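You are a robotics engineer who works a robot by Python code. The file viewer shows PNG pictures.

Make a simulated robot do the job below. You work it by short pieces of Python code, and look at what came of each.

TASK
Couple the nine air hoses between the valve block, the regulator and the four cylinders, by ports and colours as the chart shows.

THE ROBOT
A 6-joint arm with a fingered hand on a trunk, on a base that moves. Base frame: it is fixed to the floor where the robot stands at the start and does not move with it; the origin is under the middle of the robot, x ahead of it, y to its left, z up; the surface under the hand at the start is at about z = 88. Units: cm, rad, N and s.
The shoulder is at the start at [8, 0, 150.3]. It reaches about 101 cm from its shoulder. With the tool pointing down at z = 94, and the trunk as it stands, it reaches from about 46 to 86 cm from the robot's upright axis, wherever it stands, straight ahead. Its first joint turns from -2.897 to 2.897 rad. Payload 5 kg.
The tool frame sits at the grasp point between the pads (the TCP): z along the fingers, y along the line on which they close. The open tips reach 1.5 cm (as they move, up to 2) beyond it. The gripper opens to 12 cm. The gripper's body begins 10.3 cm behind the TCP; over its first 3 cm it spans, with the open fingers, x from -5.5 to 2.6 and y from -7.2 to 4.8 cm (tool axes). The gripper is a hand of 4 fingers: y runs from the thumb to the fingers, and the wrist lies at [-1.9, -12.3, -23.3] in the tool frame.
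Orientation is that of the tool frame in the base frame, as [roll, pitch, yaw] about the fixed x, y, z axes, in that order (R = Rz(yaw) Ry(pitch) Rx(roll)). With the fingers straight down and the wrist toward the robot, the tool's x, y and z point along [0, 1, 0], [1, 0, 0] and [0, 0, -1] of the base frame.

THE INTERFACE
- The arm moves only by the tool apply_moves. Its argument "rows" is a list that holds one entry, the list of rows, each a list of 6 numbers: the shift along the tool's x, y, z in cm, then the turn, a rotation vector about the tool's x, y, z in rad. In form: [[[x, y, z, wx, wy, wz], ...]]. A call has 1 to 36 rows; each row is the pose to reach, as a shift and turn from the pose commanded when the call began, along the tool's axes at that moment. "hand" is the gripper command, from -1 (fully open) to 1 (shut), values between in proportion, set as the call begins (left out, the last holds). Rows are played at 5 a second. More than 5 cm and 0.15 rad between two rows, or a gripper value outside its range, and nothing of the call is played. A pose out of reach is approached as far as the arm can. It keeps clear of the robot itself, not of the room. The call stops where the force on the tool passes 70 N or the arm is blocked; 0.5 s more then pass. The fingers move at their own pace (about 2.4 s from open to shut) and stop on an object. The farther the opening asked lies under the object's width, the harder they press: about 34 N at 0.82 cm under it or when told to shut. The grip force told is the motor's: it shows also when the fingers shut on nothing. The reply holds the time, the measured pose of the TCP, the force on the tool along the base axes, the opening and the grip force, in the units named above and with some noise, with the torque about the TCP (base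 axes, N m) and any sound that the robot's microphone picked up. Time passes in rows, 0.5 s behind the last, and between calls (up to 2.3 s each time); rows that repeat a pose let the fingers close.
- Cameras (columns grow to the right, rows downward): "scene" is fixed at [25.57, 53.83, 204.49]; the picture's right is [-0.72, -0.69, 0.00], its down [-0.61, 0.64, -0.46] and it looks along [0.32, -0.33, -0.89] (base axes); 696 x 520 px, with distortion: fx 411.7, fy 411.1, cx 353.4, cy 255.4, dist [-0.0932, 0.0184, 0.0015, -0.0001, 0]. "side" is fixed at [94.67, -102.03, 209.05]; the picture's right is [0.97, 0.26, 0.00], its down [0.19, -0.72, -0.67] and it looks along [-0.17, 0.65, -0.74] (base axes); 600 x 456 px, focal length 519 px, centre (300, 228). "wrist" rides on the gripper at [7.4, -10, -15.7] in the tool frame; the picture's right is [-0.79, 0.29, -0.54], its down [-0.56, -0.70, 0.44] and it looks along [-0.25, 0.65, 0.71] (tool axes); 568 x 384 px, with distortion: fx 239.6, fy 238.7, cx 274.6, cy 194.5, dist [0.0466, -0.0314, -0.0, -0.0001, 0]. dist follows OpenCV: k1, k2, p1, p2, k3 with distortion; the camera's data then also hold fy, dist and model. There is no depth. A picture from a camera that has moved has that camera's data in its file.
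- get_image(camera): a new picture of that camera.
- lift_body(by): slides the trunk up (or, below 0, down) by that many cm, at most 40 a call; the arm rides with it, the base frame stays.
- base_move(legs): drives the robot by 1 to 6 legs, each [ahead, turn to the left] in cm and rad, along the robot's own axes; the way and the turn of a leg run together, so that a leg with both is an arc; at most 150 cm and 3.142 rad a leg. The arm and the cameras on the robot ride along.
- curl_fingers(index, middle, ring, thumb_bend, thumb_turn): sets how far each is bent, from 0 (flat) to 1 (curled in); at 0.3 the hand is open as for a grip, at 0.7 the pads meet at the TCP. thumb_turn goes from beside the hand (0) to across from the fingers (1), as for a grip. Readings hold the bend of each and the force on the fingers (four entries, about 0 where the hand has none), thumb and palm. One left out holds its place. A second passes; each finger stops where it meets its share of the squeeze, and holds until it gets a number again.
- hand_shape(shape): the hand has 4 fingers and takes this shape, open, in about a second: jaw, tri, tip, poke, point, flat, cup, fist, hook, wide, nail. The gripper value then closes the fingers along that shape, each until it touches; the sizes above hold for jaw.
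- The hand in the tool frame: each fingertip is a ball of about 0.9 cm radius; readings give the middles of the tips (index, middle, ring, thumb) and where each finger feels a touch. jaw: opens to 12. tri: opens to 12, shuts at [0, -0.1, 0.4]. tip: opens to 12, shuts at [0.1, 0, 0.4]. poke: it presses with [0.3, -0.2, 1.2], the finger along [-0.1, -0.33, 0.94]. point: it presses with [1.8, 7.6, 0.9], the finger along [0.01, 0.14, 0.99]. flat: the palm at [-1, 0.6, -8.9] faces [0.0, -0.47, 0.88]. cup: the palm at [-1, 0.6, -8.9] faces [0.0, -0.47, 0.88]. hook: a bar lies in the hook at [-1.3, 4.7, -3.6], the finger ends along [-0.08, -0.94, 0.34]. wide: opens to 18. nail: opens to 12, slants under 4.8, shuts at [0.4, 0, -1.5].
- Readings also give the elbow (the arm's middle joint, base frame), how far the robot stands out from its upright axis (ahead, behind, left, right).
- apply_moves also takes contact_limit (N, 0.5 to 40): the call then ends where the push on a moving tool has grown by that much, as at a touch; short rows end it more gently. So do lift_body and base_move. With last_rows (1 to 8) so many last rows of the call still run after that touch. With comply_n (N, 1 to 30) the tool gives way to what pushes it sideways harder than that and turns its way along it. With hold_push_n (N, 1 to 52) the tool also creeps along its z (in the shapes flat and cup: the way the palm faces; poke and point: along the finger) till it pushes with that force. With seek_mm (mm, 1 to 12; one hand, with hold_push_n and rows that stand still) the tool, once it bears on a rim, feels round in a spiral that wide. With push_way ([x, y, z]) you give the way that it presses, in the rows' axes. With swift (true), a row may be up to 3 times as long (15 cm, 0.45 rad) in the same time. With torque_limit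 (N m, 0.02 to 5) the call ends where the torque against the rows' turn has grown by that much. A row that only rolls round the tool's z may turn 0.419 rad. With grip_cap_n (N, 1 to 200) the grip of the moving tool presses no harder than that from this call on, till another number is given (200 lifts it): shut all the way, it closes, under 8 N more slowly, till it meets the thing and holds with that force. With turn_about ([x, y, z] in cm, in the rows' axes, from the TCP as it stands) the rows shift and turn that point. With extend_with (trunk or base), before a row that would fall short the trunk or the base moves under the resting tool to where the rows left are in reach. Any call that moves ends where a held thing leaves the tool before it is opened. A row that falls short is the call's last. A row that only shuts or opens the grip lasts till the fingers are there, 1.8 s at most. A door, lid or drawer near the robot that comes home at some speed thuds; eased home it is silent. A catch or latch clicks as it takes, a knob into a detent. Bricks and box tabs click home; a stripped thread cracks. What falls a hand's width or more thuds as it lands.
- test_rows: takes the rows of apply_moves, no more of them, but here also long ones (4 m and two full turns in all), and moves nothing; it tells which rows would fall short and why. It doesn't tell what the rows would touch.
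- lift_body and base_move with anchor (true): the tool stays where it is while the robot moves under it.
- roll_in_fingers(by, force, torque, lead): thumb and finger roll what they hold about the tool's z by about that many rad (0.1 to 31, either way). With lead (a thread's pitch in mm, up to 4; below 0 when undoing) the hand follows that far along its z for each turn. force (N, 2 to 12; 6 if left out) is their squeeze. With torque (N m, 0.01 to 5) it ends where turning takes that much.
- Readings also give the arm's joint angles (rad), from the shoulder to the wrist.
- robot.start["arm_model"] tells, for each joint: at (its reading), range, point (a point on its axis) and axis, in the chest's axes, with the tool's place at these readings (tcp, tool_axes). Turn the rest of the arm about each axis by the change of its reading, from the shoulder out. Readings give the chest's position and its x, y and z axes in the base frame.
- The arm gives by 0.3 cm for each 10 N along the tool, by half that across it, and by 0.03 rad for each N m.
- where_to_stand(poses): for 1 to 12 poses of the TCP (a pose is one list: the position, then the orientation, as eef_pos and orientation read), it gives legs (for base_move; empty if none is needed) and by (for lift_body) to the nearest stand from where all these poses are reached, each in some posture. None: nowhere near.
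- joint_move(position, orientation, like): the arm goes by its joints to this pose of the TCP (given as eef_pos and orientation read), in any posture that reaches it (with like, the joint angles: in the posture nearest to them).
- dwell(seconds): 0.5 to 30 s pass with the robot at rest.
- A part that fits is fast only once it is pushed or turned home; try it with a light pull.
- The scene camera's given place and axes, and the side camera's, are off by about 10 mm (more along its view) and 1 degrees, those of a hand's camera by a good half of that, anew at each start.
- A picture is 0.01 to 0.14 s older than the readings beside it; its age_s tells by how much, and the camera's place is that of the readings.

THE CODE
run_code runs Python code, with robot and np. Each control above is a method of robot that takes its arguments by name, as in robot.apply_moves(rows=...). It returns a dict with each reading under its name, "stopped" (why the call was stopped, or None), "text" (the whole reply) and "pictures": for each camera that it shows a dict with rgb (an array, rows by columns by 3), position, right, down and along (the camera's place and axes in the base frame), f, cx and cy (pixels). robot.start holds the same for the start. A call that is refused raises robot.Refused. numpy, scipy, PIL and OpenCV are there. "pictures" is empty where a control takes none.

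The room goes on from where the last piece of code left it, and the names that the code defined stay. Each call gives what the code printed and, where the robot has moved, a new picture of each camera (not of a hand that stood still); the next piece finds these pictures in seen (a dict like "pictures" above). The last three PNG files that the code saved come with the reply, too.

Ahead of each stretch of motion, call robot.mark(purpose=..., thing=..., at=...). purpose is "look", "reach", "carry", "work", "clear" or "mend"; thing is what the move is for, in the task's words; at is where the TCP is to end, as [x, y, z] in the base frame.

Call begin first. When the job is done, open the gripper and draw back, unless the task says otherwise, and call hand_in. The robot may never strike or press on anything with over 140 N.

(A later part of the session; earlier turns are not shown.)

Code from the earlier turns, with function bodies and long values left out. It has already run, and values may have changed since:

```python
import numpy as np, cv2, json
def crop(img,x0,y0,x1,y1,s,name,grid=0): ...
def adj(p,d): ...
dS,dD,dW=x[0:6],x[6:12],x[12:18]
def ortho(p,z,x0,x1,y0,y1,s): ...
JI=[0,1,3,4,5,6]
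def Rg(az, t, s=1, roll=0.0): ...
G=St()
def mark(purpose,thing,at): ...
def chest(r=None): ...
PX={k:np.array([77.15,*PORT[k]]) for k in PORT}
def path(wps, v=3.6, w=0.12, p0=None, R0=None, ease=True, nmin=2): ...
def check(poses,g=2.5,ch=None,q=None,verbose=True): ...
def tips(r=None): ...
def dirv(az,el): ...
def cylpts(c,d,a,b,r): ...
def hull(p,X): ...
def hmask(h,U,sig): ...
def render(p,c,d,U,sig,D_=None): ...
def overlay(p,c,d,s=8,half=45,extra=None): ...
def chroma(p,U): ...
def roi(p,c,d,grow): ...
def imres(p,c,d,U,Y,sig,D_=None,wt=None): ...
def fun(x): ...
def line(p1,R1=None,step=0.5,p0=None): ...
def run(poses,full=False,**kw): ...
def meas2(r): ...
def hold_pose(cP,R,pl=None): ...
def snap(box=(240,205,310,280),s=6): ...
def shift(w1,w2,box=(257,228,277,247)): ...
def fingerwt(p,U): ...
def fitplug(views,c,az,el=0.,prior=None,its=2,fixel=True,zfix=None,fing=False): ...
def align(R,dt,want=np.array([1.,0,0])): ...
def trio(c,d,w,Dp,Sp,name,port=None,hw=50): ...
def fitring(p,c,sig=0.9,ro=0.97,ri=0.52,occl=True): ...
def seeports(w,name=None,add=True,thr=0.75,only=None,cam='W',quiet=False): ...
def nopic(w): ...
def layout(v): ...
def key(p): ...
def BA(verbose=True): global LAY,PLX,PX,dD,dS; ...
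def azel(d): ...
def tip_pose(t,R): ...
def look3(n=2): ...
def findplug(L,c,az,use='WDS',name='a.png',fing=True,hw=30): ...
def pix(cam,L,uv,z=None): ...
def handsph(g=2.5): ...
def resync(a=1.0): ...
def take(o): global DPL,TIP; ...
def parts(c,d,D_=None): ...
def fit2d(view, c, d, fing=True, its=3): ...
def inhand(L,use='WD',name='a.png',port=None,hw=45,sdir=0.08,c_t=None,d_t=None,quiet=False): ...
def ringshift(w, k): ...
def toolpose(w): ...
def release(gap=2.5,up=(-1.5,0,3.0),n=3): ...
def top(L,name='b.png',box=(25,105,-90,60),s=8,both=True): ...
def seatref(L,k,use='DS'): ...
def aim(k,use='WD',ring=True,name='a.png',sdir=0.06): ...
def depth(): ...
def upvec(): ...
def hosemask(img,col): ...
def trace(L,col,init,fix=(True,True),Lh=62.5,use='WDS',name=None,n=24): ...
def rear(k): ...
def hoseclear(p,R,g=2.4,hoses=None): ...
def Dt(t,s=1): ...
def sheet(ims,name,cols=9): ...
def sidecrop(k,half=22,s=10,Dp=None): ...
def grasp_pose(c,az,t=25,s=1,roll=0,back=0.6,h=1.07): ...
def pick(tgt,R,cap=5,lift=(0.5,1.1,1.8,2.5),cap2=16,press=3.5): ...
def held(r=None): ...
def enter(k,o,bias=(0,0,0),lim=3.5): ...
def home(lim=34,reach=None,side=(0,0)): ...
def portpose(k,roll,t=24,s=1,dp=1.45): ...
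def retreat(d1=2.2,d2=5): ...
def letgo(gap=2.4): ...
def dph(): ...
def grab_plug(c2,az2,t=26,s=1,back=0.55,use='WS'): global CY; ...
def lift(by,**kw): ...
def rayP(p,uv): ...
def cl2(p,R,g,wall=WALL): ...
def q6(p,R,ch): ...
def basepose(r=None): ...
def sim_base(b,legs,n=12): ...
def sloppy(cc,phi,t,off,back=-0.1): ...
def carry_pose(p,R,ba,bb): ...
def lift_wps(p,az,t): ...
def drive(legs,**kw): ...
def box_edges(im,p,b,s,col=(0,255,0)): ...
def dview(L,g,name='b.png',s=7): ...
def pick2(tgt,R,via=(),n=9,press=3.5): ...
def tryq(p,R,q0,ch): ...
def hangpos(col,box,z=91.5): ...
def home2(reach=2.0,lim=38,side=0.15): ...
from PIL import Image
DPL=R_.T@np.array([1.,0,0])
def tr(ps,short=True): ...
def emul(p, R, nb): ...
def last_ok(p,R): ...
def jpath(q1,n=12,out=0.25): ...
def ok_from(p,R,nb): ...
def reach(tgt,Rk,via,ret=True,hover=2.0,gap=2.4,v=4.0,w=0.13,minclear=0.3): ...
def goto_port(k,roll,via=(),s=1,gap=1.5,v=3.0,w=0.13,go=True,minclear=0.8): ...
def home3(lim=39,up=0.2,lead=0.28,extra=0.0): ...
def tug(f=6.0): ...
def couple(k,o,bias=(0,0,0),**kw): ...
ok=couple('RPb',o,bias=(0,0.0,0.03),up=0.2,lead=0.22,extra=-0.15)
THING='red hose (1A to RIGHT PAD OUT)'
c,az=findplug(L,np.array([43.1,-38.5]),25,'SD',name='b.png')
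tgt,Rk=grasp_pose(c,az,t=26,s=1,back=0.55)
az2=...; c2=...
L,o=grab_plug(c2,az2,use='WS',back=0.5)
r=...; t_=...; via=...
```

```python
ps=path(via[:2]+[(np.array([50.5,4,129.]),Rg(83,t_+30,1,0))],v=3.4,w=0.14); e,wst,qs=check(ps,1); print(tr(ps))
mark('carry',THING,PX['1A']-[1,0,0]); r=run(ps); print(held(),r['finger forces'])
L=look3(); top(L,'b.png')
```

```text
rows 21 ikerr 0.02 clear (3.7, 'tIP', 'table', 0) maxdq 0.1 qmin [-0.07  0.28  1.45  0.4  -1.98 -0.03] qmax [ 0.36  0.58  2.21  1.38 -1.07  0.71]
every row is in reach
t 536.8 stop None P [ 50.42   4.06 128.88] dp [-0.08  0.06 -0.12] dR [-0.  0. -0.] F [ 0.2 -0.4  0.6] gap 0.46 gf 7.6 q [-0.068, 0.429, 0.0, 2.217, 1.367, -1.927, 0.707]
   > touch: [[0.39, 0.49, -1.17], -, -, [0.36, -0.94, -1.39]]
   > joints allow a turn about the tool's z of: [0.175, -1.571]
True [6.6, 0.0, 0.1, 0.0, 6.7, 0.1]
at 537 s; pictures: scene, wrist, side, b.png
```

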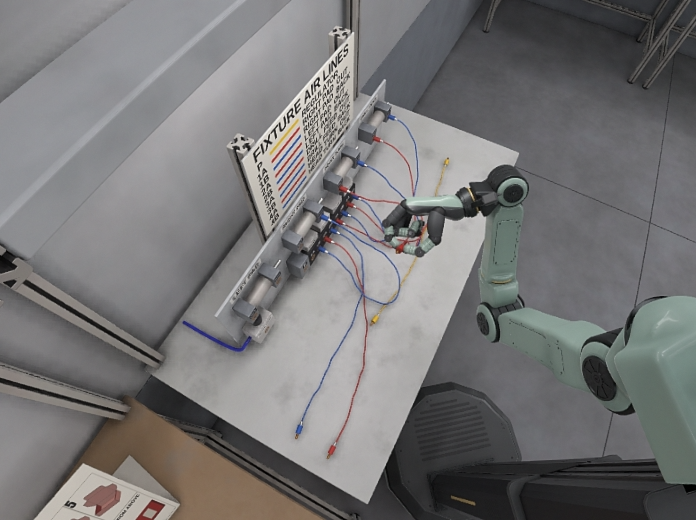

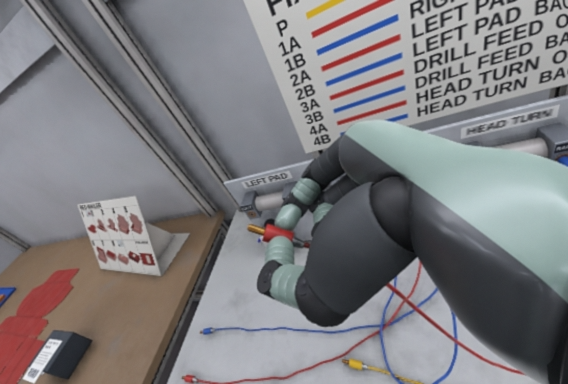

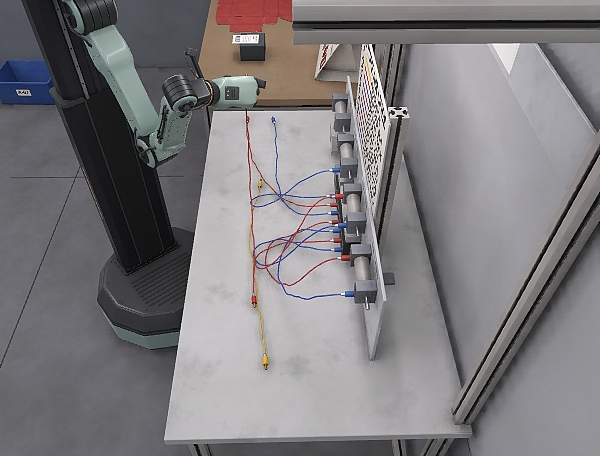

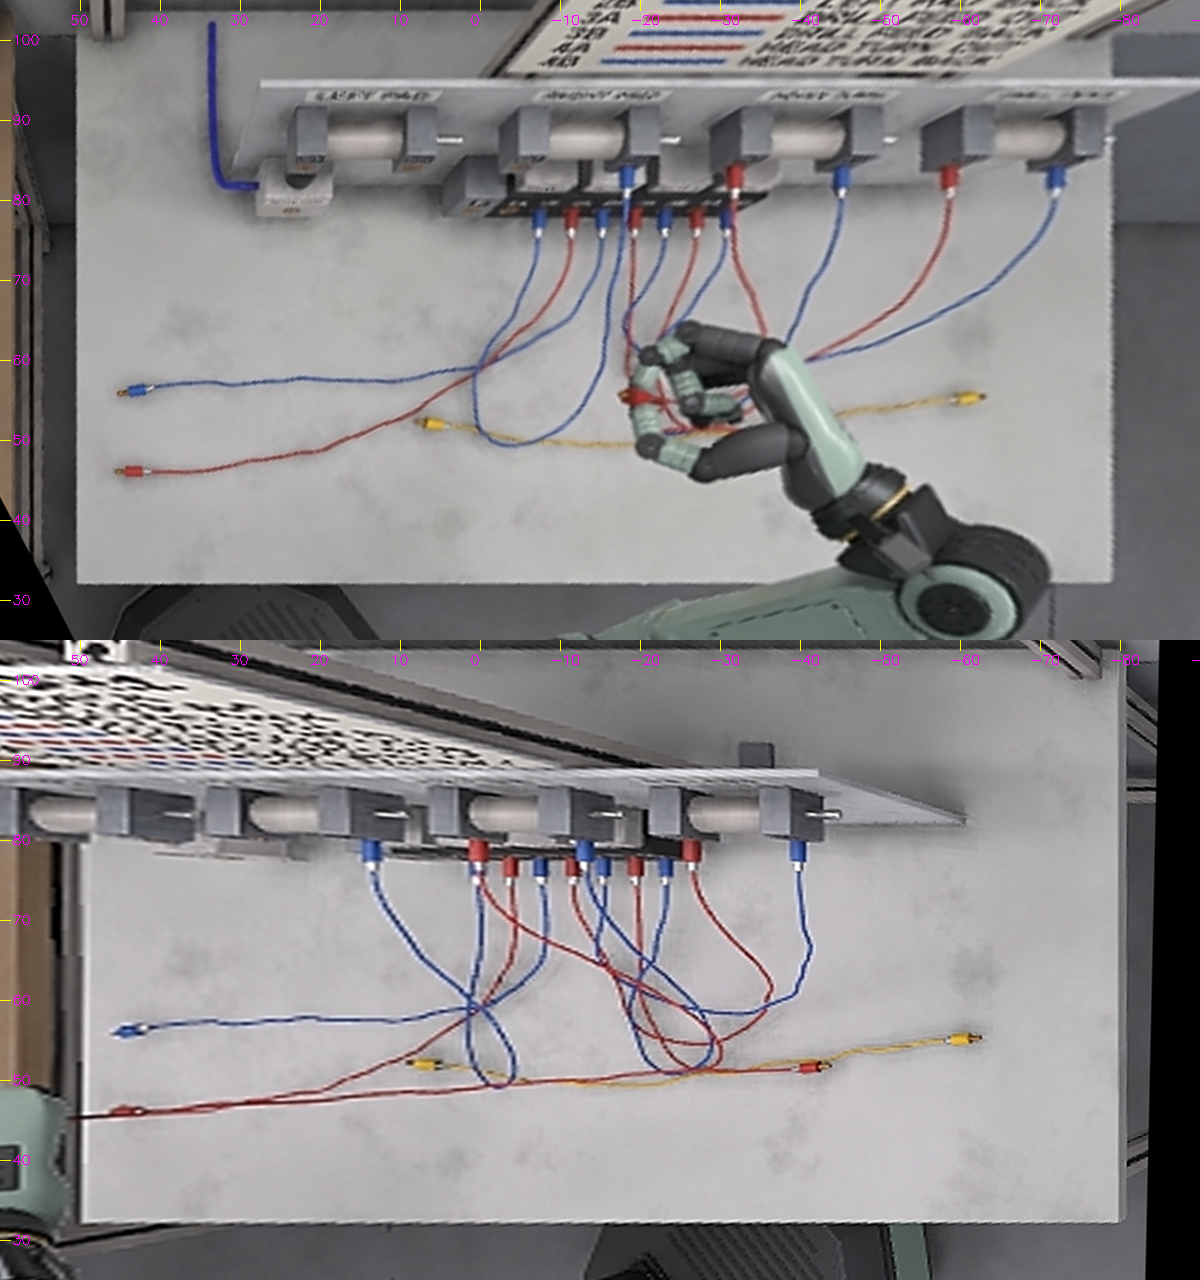

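```python
o=inhand(L,'WS','a.png',None,sdir=0.3); TIP_,DPL_=o[1].T@(o[2]-o[0]),o[1].T@o[3]; print(TIP_,DPL_,np.degrees(np.arctan2(DPL_[2],DPL_[0])))
q0=np.array(G.last['joint angles'])[JI]; ch=chest()
for p in ([33,-2,145],[36,0,145],[38,4,143]):
  for az_ in (90,110,130):
    s=''
    for te in (75,90,105,120):
        for ro in (0,-20):
            q_,e=tryq(np.array(p,float),Rg(az_,te,1,ro),q0,ch); s+=' %d/%d:'%(te,ro)+('  --  ' if e>0.1 else '%4.2f/%4.2f'%(q_[2],-q_[4]))
    print(p,az_,s)
```

```text
WS az,el [85.4 33.2] tip [ 50.22   5.27 131.23] tool c [ 0.49 -0.25 -1.16] res 1.2 
[ 2.66 -0.34 -0.05] [ 0.89 -0.03  0.45] 27.067049977263984
[33, -2, 145] 90  75/0:2.20/1.92 75/-20:2.21/1.76 90/0:2.19/1.80 90/-20:2.16/1.68 105/0:2.20/1.68 105/-20:2.13/1.58 120/0:2.23/1.55 120/-20:2.13/1.47
[33, -2, 145] 110  75/0:  --   75/-20:2.01/1.89 90/0:2.00/1.94 90/-20:1.98/1.82 105/0:2.01/1.82 105/-20:1.97/1.73 120/0:2.06/1.69 120/-20:1.99/1.61
[33, -2, 145] 130  75/0:  --   75/-20:  --   90/0:  --   90/-20:1.83/1.95 105/0:1.86/1.96 105/-20:1.84/1.85 120/0:1.91/1.83 120/-20:1.88/1.73
[36, 0, 145] 90  75/0:2.23/1.89 75/-20:2.24/1.72 90/0:2.22/1.77 90/-20:2.19/1.64 105/0:2.23/1.64 105/-20:2.15/1.54 120/0:2.26/1.49 120/-20:2.14/1.42
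[36, 0, 145] 110  75/0:  --   75/-20:2.02/1.86 90/0:2.01/1.91 90/-20:1.98/1.78 105/0:2.02/1.79 105/-20:1.97/1.69 120/0:2.07/1.65 120/-20:1.98/1.58
[36, 0, 145] 130  75/0:  --   75/-20:1.84/2.00 90/0:  --   90/-20:1.82/1.93 105/0:1.85/1.93 105/-20:1.82/1.83 120/0:1.91/1.80 120/-20:1.86/1.71
[38, 4, 143] 90  75/0:2.32/1.87 75/-20:2.32/1.70 90/0:2.30/1.74 90/-20:2.26/1.61 105/0:2.30/1.61 105/-20:2.21/1.51 120/0:2.31/1.46 120/-20:2.17/1.40
[38, 4, 143] 110  75/0:2.10/1.98 75/-20:2.10/1.83 90/0:2.08/1.88 90/-20:2.04/1.75 105/0:2.08/1.76 105/-20:2.01/1.67 120/0:2.11/1.62 120/-20:2.01/1.56
[38, 4, 143] 130  75/0:  --   75/-20:1.90/1.97 90/0:  --   90/-20:1.86/1.91 105/0:1.90/1.91 105/-20:1.85/1.82 120/0:1.94/1.78 120/-20:1.87/1.70
at 537 s; pictures: a.png
```

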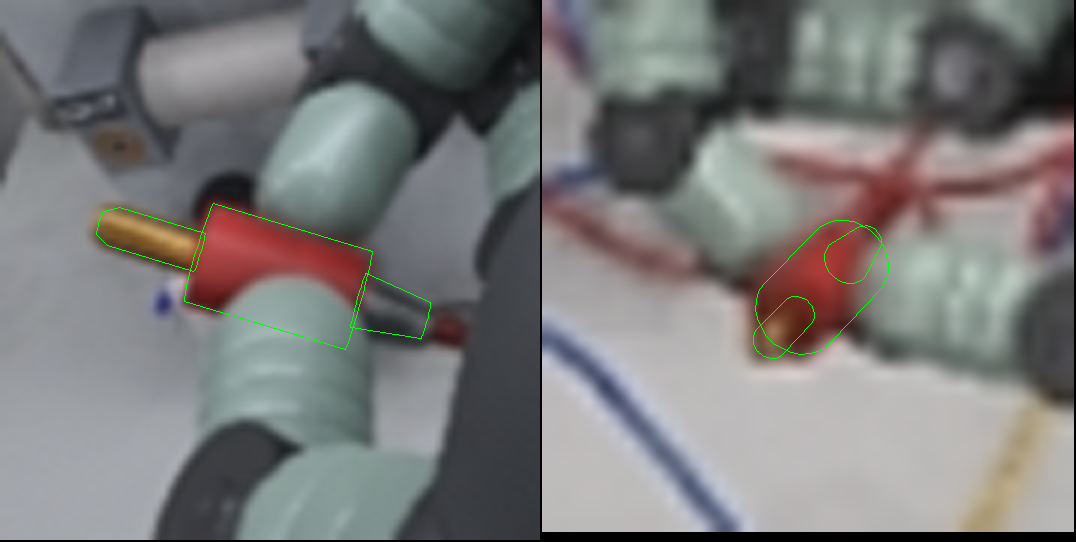

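```python
ps=path([(np.array([41,1,137.]),Rg(90,73,1,-6)),(np.array([32,0,145.]),Rg(95,85,1,-10))],v=3.0,w=0.12); e,wst,qs=check(ps,1); t=tr(ps); print(t)
if t.startswith('every'):
    r=run(ps); print(held(),r['finger forces'])
    L=look3(); top(L,'b.png')
```

```text
rows 11 ikerr 0.02 clear (17.5, 'fore', 'table', 0) maxdq 0.1 qmin [-0.07  0.43  2.19  1.37 -1.93  0.71] qmax [ 0.34  0.54  2.22  2.22 -1.78  1.07]
every row is in reach
t 539.7 stop None P [ 32.07   0.15 144.92] dp [ 0.07  0.15 -0.08] dR [-0.01  0.   -0.  ] F [-0.2  0.2 -0.3] gap 0.56 gf 7.3 q [0.339, 0.536, 0.0, 2.213, 2.22, -1.78, 1.068]
   > touch: [[0.43, 0.38, -1.28], -, -, [0.25, -0.8, -1.28]]
   > joints allow a turn about the tool's z of: [0.524, -1.745]
True [7.1, 0.0, 0.0, 0.0, 7.8, 0.0]
at 541 s; pictures: scene, wrist, side, b.png
```

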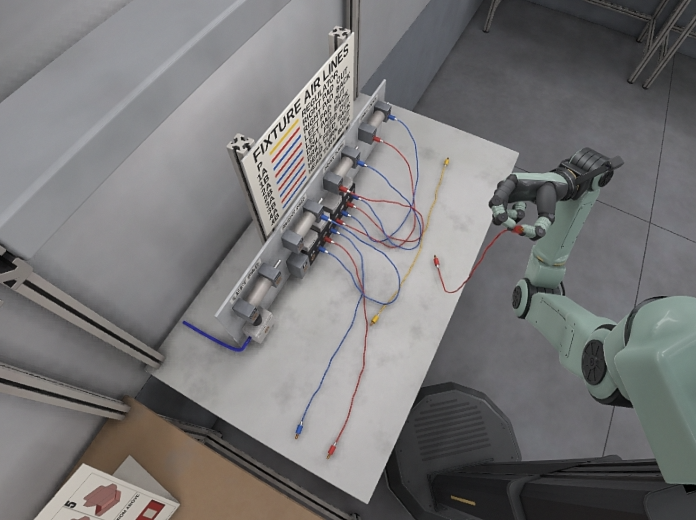

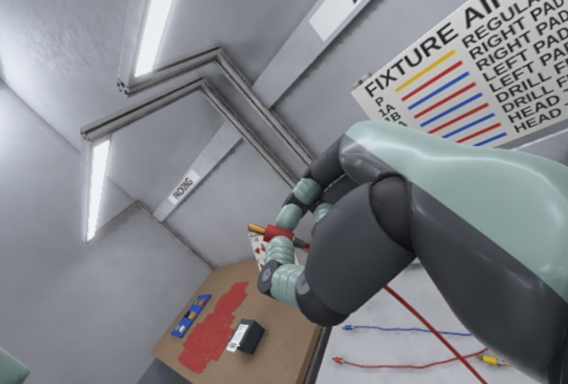

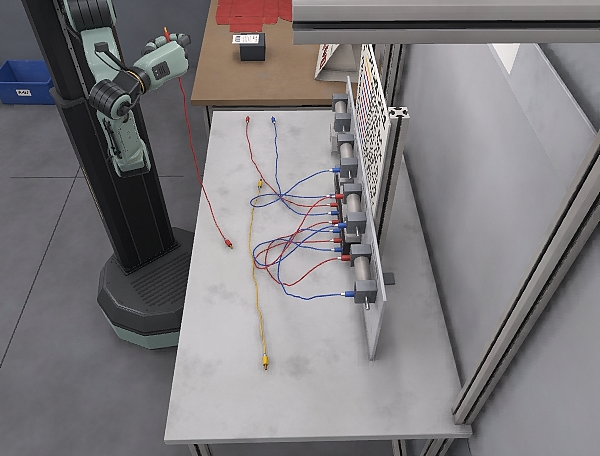

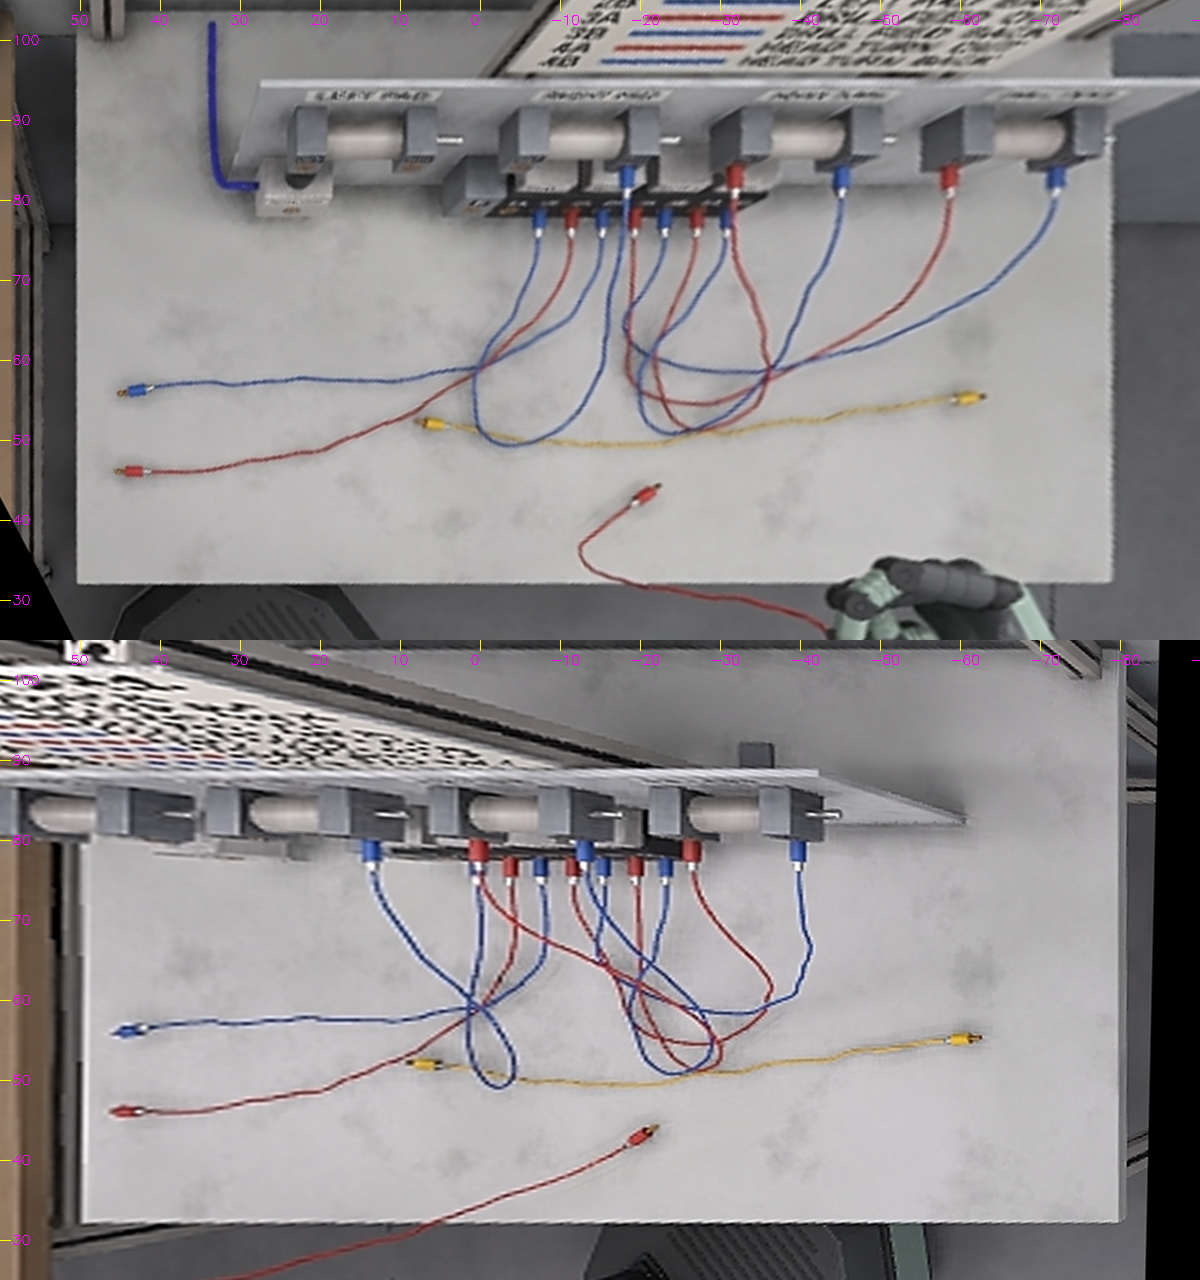

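```python
via=[(np.array([36,-1,130.]),Rg(92,68,1,-6)),(np.array([47,-1.5,118.]),Rg(75,48,1,-2)),(np.array([57,-1.5,110.]),Rg(33,37,1,-10)),(np.array([64.5,-0.3,101.]),Rg(6,33,1,-24))]
r=goto_port('1A',-28,via=via,v=3.4,w=0.14)
if r is not None:
    print(held()); L,o=aim('1A'); top(L,'b.png')
```

```text
rows 25 ikerr 2.22 clear (3.2, 'tIP', 'valve', 24) maxdq 0.28 qmin [-0.98 -0.07  1.13 -1.25 -2.01  0.33] qmax [ 0.34  0.54  2.4   2.22 -1.16  2.05]
final clearance (0.2, 'tIP', 'valve')
rows 1 ikerr 0.01 clear (-0.5, 'tIP', 'valve', 0) maxdq 0.19 qmin [-0.98  0.37  0.94 -1.28 -1.25  2.05] qmax [-0.98  0.49  1.13 -1.25 -1.22  2.12]
would fall short: row 5, 6, 7, 8, 9 (row 5: joint 5 at its end (1 is at the shoulder); short by 1.8 cm and 0.035 rad; another posture of the arm reaches the last pose; with extend_with the robot looks
NOT MOVED
at 541 s; pictures: scene, wrist, side
```

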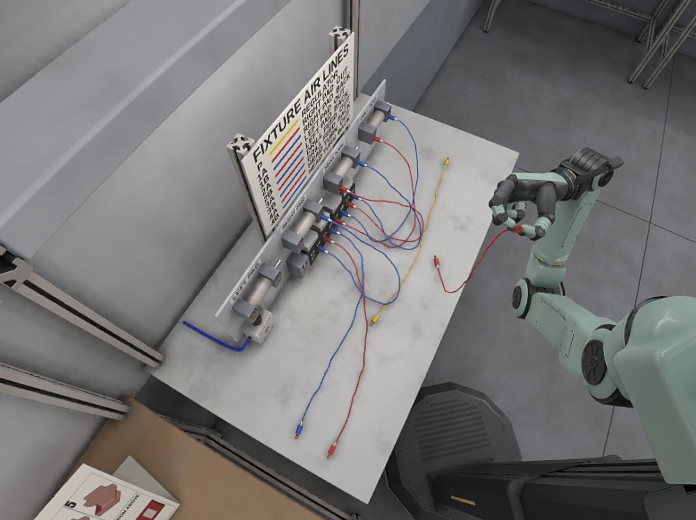

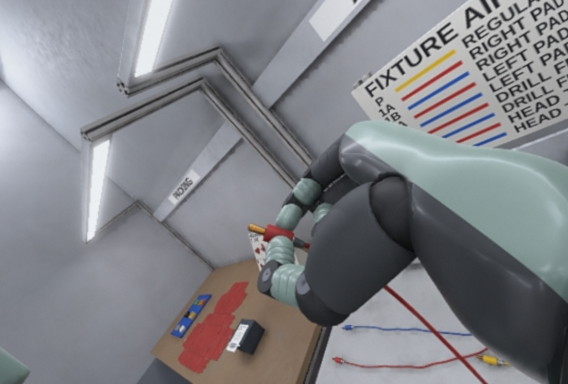

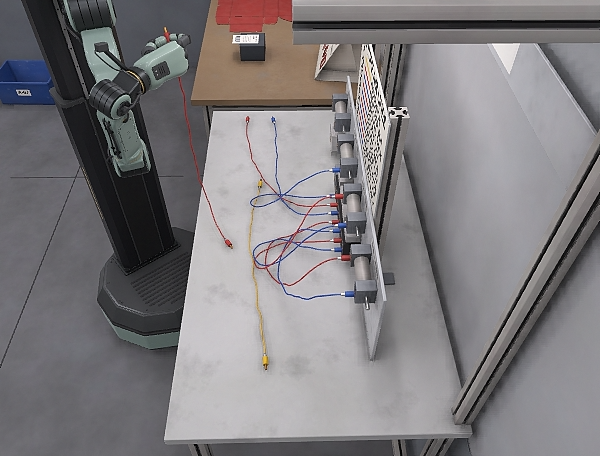

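```python
via=[(np.array([36,-1,130.]),Rg(88,70,1,-16)),(np.array([47,-1.5,118.]),Rg(70,50,1,-10)),(np.array([57,-1.5,110.]),Rg(33,37,1,-12)),(np.array([64.5,-0.3,101.]),Rg(6,33,1,-24))]
r=goto_port('1A',-28,via=via,v=3.4,w=0.14)
if r is not None:
    print(held()); L,o=aim('1A'); top(L,'b.png')
```

```text
rows 25 ikerr 0.02 clear (3.2, 'tIP', 'valve', 24) maxdq 0.28 qmin [-0.98 -0.08  1.13 -1.25 -1.94  0.25] qmax [ 0.35  0.54  2.41  2.22 -1.14  2.05]
final clearance (0.2, 'tIP', 'valve')
rows 1 ikerr 0.01 clear (-0.5, 'tIP', 'valve', 0) maxdq 0.19 qmin [-0.98  0.37  0.94 -1.28 -1.25  2.05] qmax [-0.98  0.49  1.13 -1.25 -1.22  2.12]
every row is in reach
t 546.0 stop None P [73.12 -2.04 92.43] dp [-0.07  0.1  -0.19] dR [-0.  0.  0.] F [-0.5 -0.6  0.3] gap 0.51 gf 7.2 q [-0.984, 0.367, 0.0, 1.14, -1.253, -1.248, 2.044]
   > touch: [[0.3, 0.36, -1.1], -, -, [0.4, -0.94, -1.21]]
   > joints allow a turn about the tool's z of: [1.222, -1.047]
True
ring 1A shift [-0.05 -0.01  0.  ] [35.11  0.81  1.  ]
W az,el [-2.4  3.7] tip [75.6  -1.43 93.71] tool c [ 0.55 -0.18 -1.1 ] res 1.1 ('tip-port', array([-1.49,  0.01,  0.18]))
WD az,el [-1.8  4. ] tip [75.61 -1.47 93.68] tool c [ 0.53 -0.13 -1.03] res 1.2 ('tip-port', array([-1.48, -0.03,  0.15]))
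at 546 s; pictures: scene, wrist, side, a.png, b.png
```

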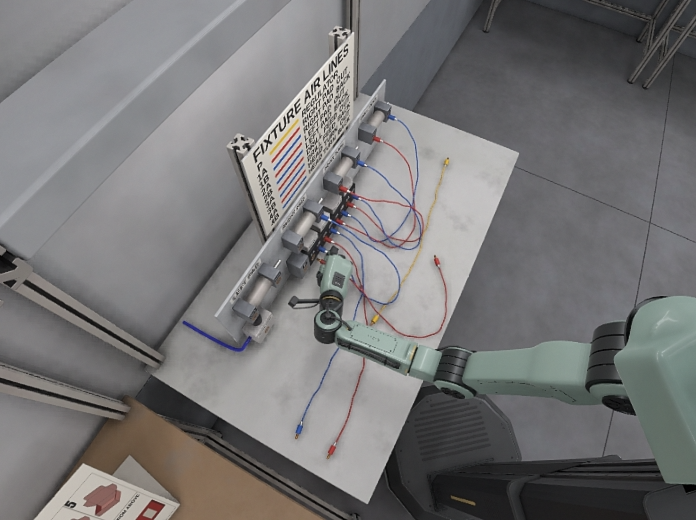

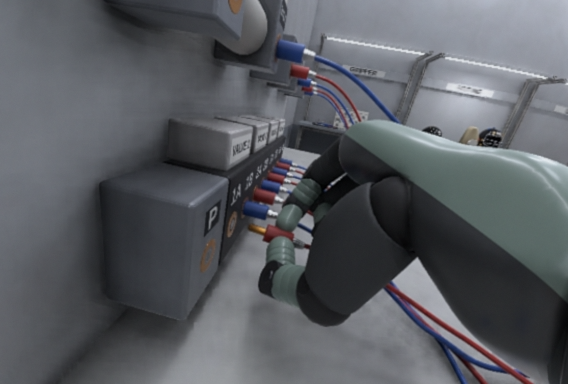

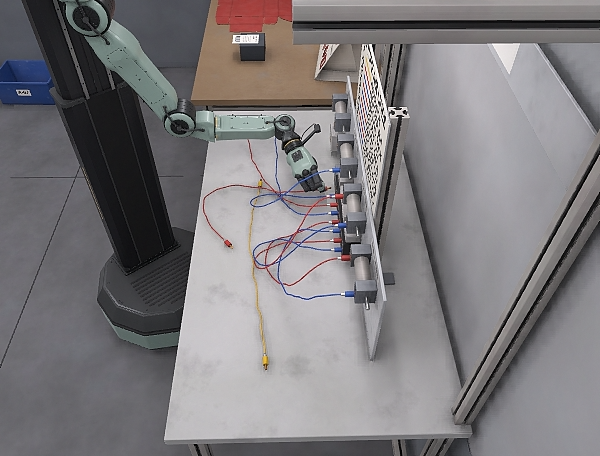

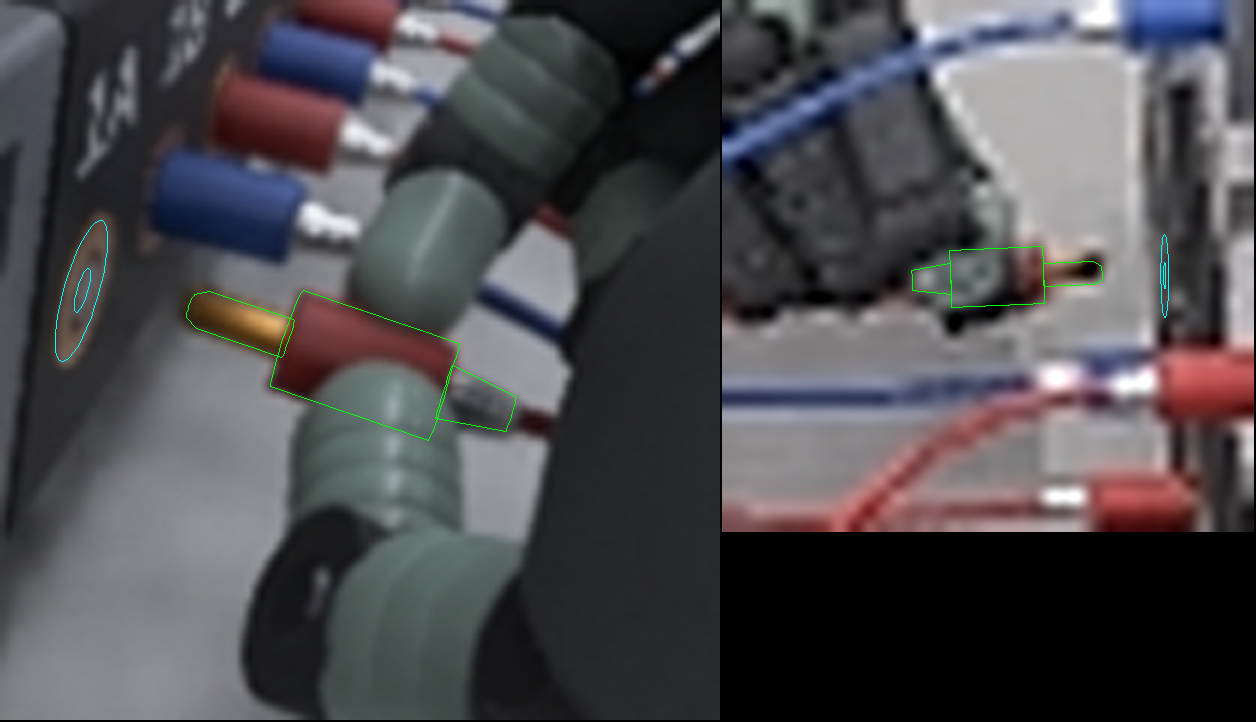

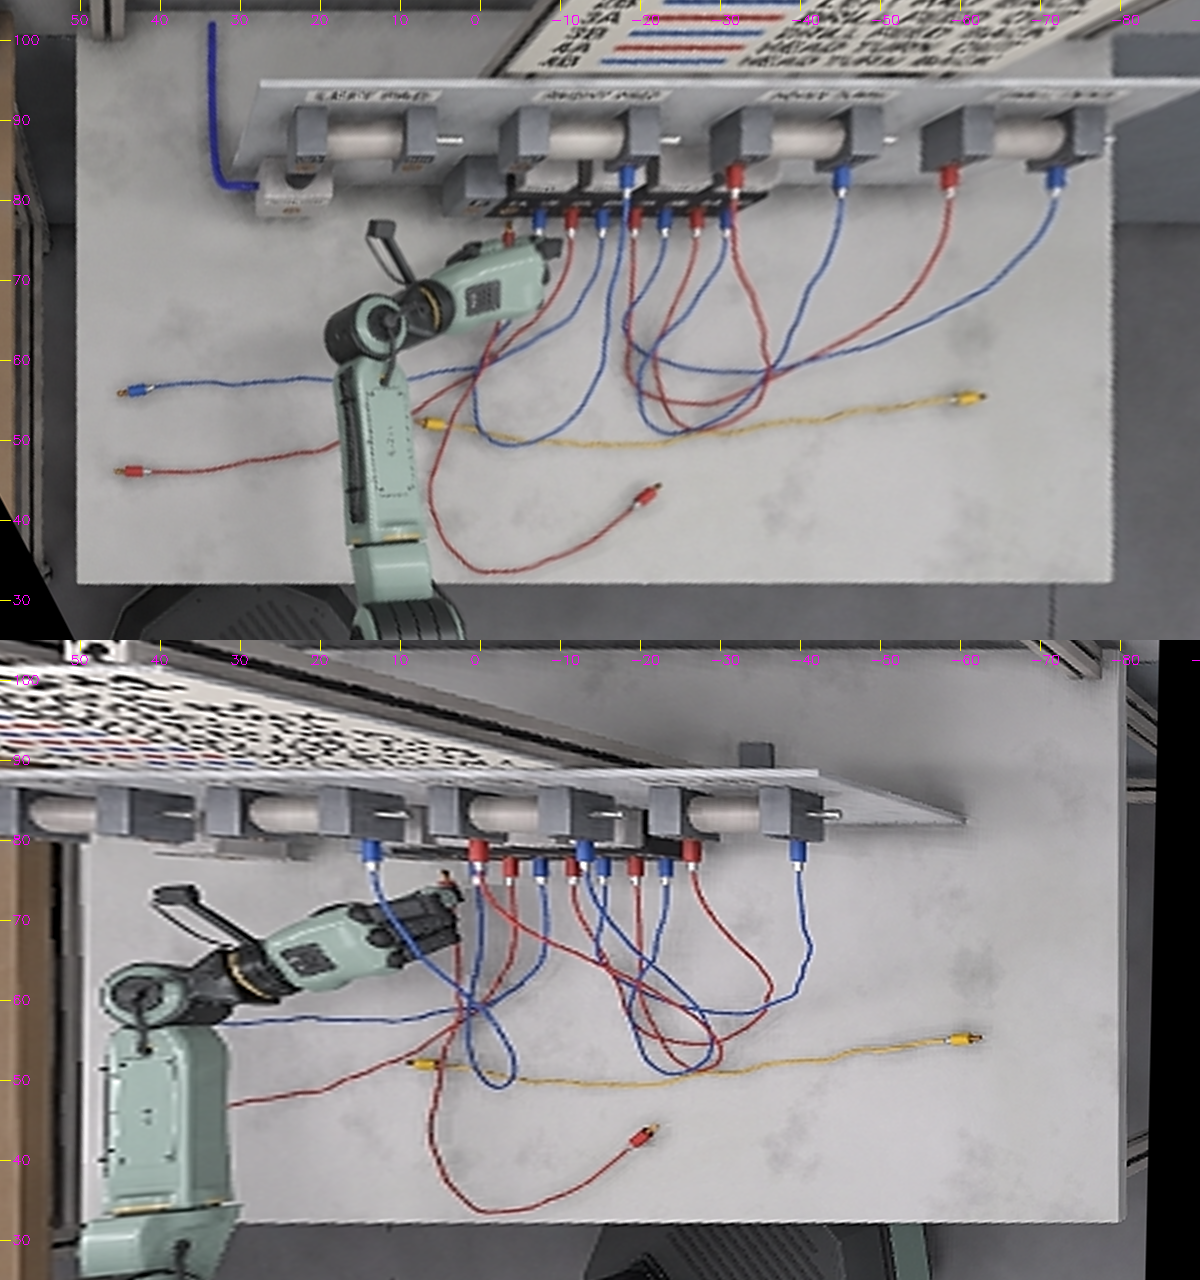

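```python
ok=couple('1A',o,bias=(0,0.02,0.04),up=0.25,lead=0.25,extra=-0.15); print(ok)
```

```text
TIP [ 2.7  -0.11  0.09] DPL [0.89 0.01 0.46] t 27.3
t 548.9 stop stopped in row 11: the force on the tool changed by as much as was asked; the commanded pose now lies on the row's line, as far along as the tool got P [74.96 -2.42 92.7 ] dp [ 0.   -0.34  0.09] dR [-0.   -0.01 -0.  ] F [-0.5 -3.5  2.7] gap 0.4 gf 19.1 q [-0.972, 0.421, 0.0, 1.082, -1.225, -1.229, 1.965]
   > touch: [[1.37, 0.46, -0.58], -, -, [0.61, -0.92, -0.89]]
   > joints allow a turn about the tool's z of: [1.222, -1.047]
   > stopped in row 11: the force on the tool changed by as much as was asked; the commanded pose now lies on the row's line, as far along as the tool got
   finger forces [17.1, 0.0, 0.0, 0.0, 13.0, 0.0]
   depth 0.41
   depth 0.41
t 551.9 stop None P [76.41 -1.89 92.82] dp [-1.1  -0.14  0.11] dR [ 0. -0. -0.] F [-25.2  -1.    2.4] gap 0.46 gf 34.1 q [-0.977, 0.482, 0.0, 0.979, -1.237, -1.227, 2.004]
   > touch: [[0.2, 0.55, -0.8], -, -, [-0.03, -0.79, -0.98]]
   > joints allow a turn about the tool's z of: [1.047, -1.047]
   > heard: snap
   depth 1.87
   finger forces [37.7, 0.0, 0.0, 0.0, 31.0, 0.0] [0.48, 1.07, -1.34] [-0.03, -1.38, -1.78] side up,y 1.6 1.8
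SNAP True
t 552.5 stop None P [76.08 -1.82 92.76] dp [ 0.3  -0.05 -0.01] dR [ 0. -0.  0.] F [ 8.6 -3.4  0.5] gap 0.28 gf 34.2 q [-0.977, 0.452, 0.0, 1.037, -1.23, -1.225, 1.983]
   > touch: [[0.53, 0.47, -0.8], -, -, [0.09, -0.79, -0.98]]
   > joints allow a turn about the tool's z of: [1.222, -1.047]
   depth 1.53
pull 8.6
True
at 553 s; pictures: scene, wrist, side, tmp.png
```

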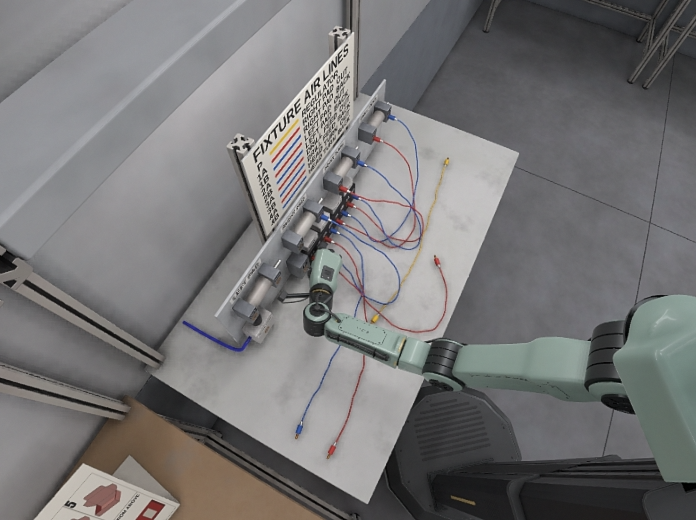

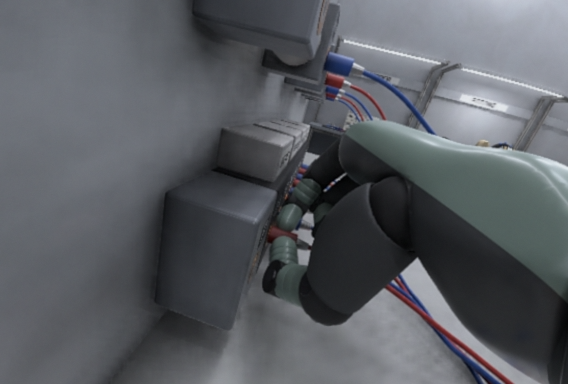

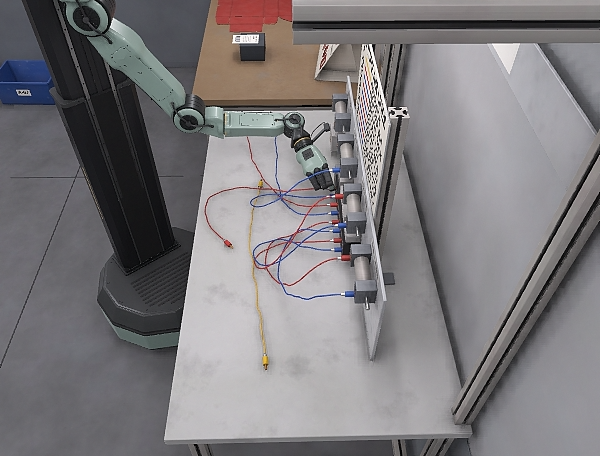

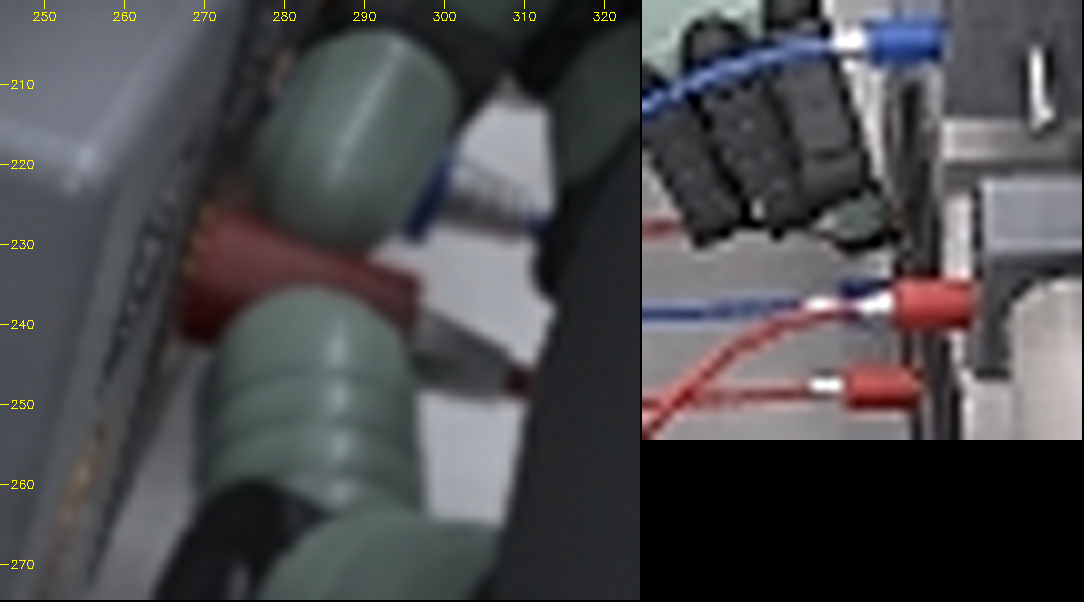

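```python
L=look3()
a=ortho(adj(L[2],dS),88.4,35,70,-20,25,20); b_=ortho(adj(L[1],dD),88.4,35,70,-20,25,20); Image.fromarray(np.hstack([a,b_])).save('b.png')
init=np.array([rear('RPb'),[68,-8,106],[61,-8,101],[55,-8,95],[50.5,-6,90],[50.5,-1,88.4],[57,0.5,88.6],[65,-3,91],rear('1B')])
X=trace(L,'blue',init,use='DS',name='a.png'); print(np.round(X,1) if not isinstance(X,tuple) else X)
```

```text
[[ 73.6  -8.1 107.3]
 [ 70.6  -8.2 106.8]
 [ 67.6  -8.3 106.2]
 [ 64.7  -8.5 105.3]
 [ 61.8  -8.6 104.4]
 [ 59.   -8.8 103.3]
 [ 56.4  -9.  101.9]
 [ 54.   -9.3 100.2]
 [ 52.2  -9.7  98. ]
 [ 50.9  -9.9  95.5]
 [ 50.1  -9.7  92.9]
 [ 49.8  -8.6  90.5]
 [ 49.8  -6.5  88.8]
 [ 50.1  -3.9  88.3]
 [ 50.7  -1.5  88.9]
 [ 52.    0.1  90.5]
 [ 54.2   0.4  92. ]
 [ 56.7  -0.2  92.9]
 [ 59.4  -1.1  93.3]
 [ 62.2  -2.   93.3]
 [ 65.   -2.8  93.3]
 [ 67.9  -3.6  93.3]
 [ 70.8  -4.3  93.4]
 [ 73.7  -5.   93.5]]
at 553 s; pictures: b.png, a.png
```

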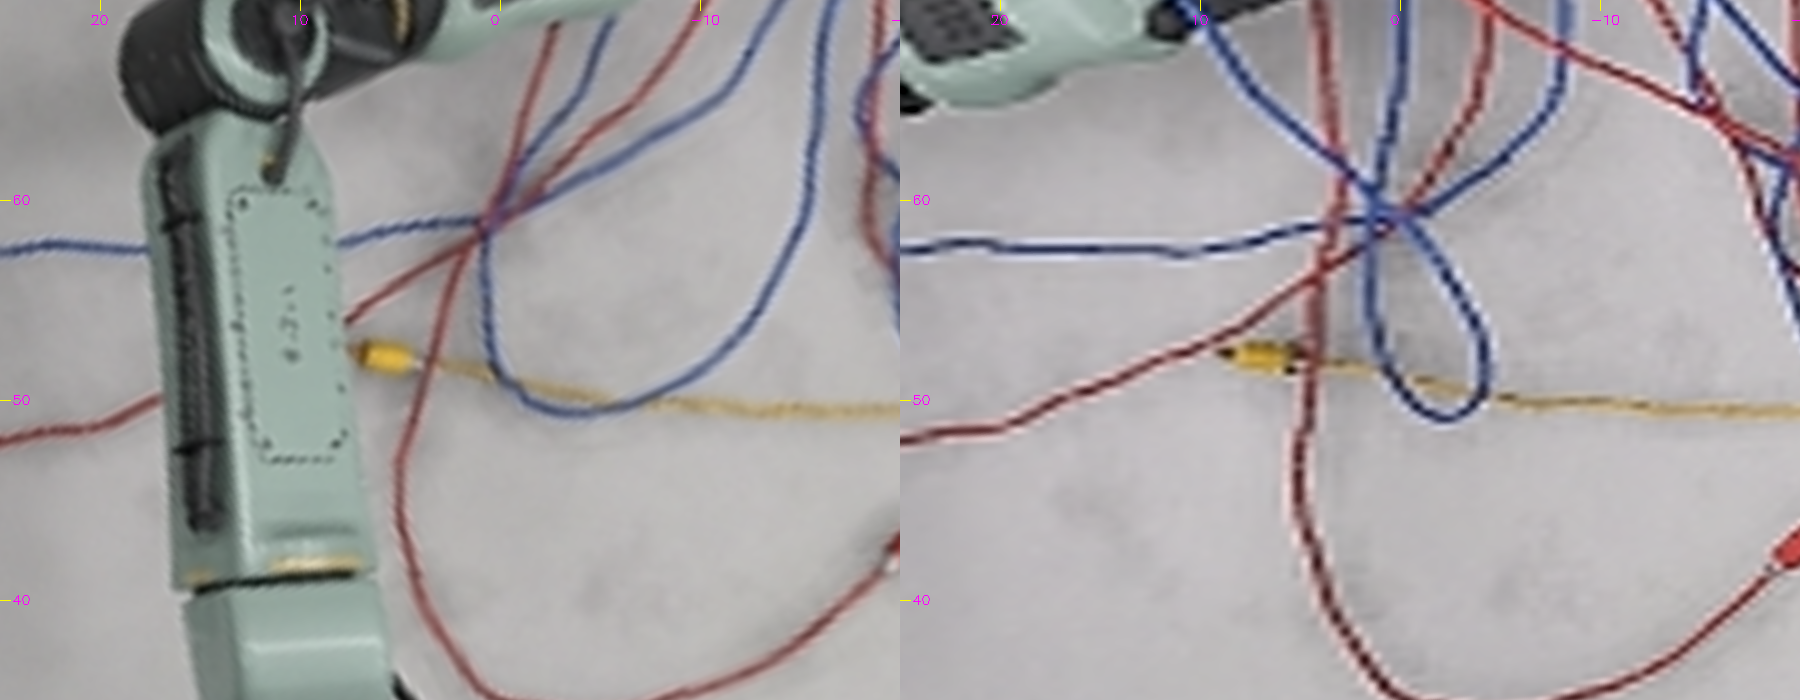

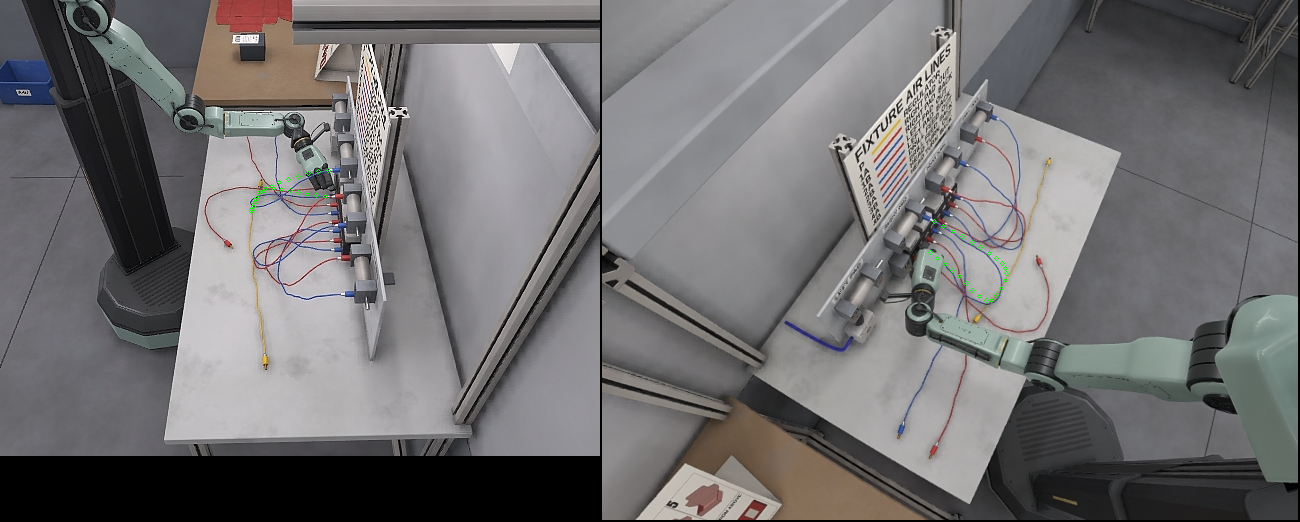

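```python
r=letgo(); resync(1.0)
THING='yellow hose (P to REGULATOR)'
L=look3(); c,az=findplug(L,np.array([52.2,6.2]),81,'DS',name='b.png')
tgt,Rk=grasp_pose(c,az-17,t=26,s=1,back=0.5)
via=[(np.array([62,4,100.]),None)]
r=reach(tgt,Rk,via,ret=True,v=3.6,gap=2.1,hover=2.6)
if r is not None:
    L=look3(); c2,az2=findplug(L,c,az,'W'); crop(L[0]['rgb'],200,170,360,300,7,'c.png',10)
```

```text
t 553.6 stop None P [76.06 -1.7  92.8 ] dp [-0.    0.07  0.03] dR [-0. -0.  0.] F [ 0.5 -0.8  0.4] gap 2.3 gf 0.0 q [-0.979, 0.456, 0.0, 1.026, -1.232, -1.227, 1.983]
   > mean force: [0.75, -0.35, 1.31]
   > joints allow a turn about the tool's z of: [1.222, -1.047]
D [52.14  5.97] 82.3 | S [52.16  5.95] 81.7 | all [52.15  5.95] 82.6
rows 13 ikerr 0.01 clear (0.9, 'iDIP', 'valve', 0) maxdq 0.23 qmin [-0.99 -0.17  1.03 -1.23 -1.25  0.06] qmax [-0.42  0.46  2.15  0.43 -1.16  1.98]
every row is in reach
t 556.7 stop None P [52.18  5.81 90.21] dp [0.12 0.06 0.03] dR [-0.   -0.01 -0.  ] F [ 0.7  0.4 -0.6] gap 2.12 gf 0.1 q [-0.421, -0.175, 0.0, 2.0, 0.428, -1.175, 0.07]
   > joints allow a turn about the tool's z of: [1.396, -1.92]
W [52.22  6.  ] 77.7 | all [52.22  6.  ] 77.7
at 557 s; pictures: scene, wrist, side, b.png, a.png, c.png
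```

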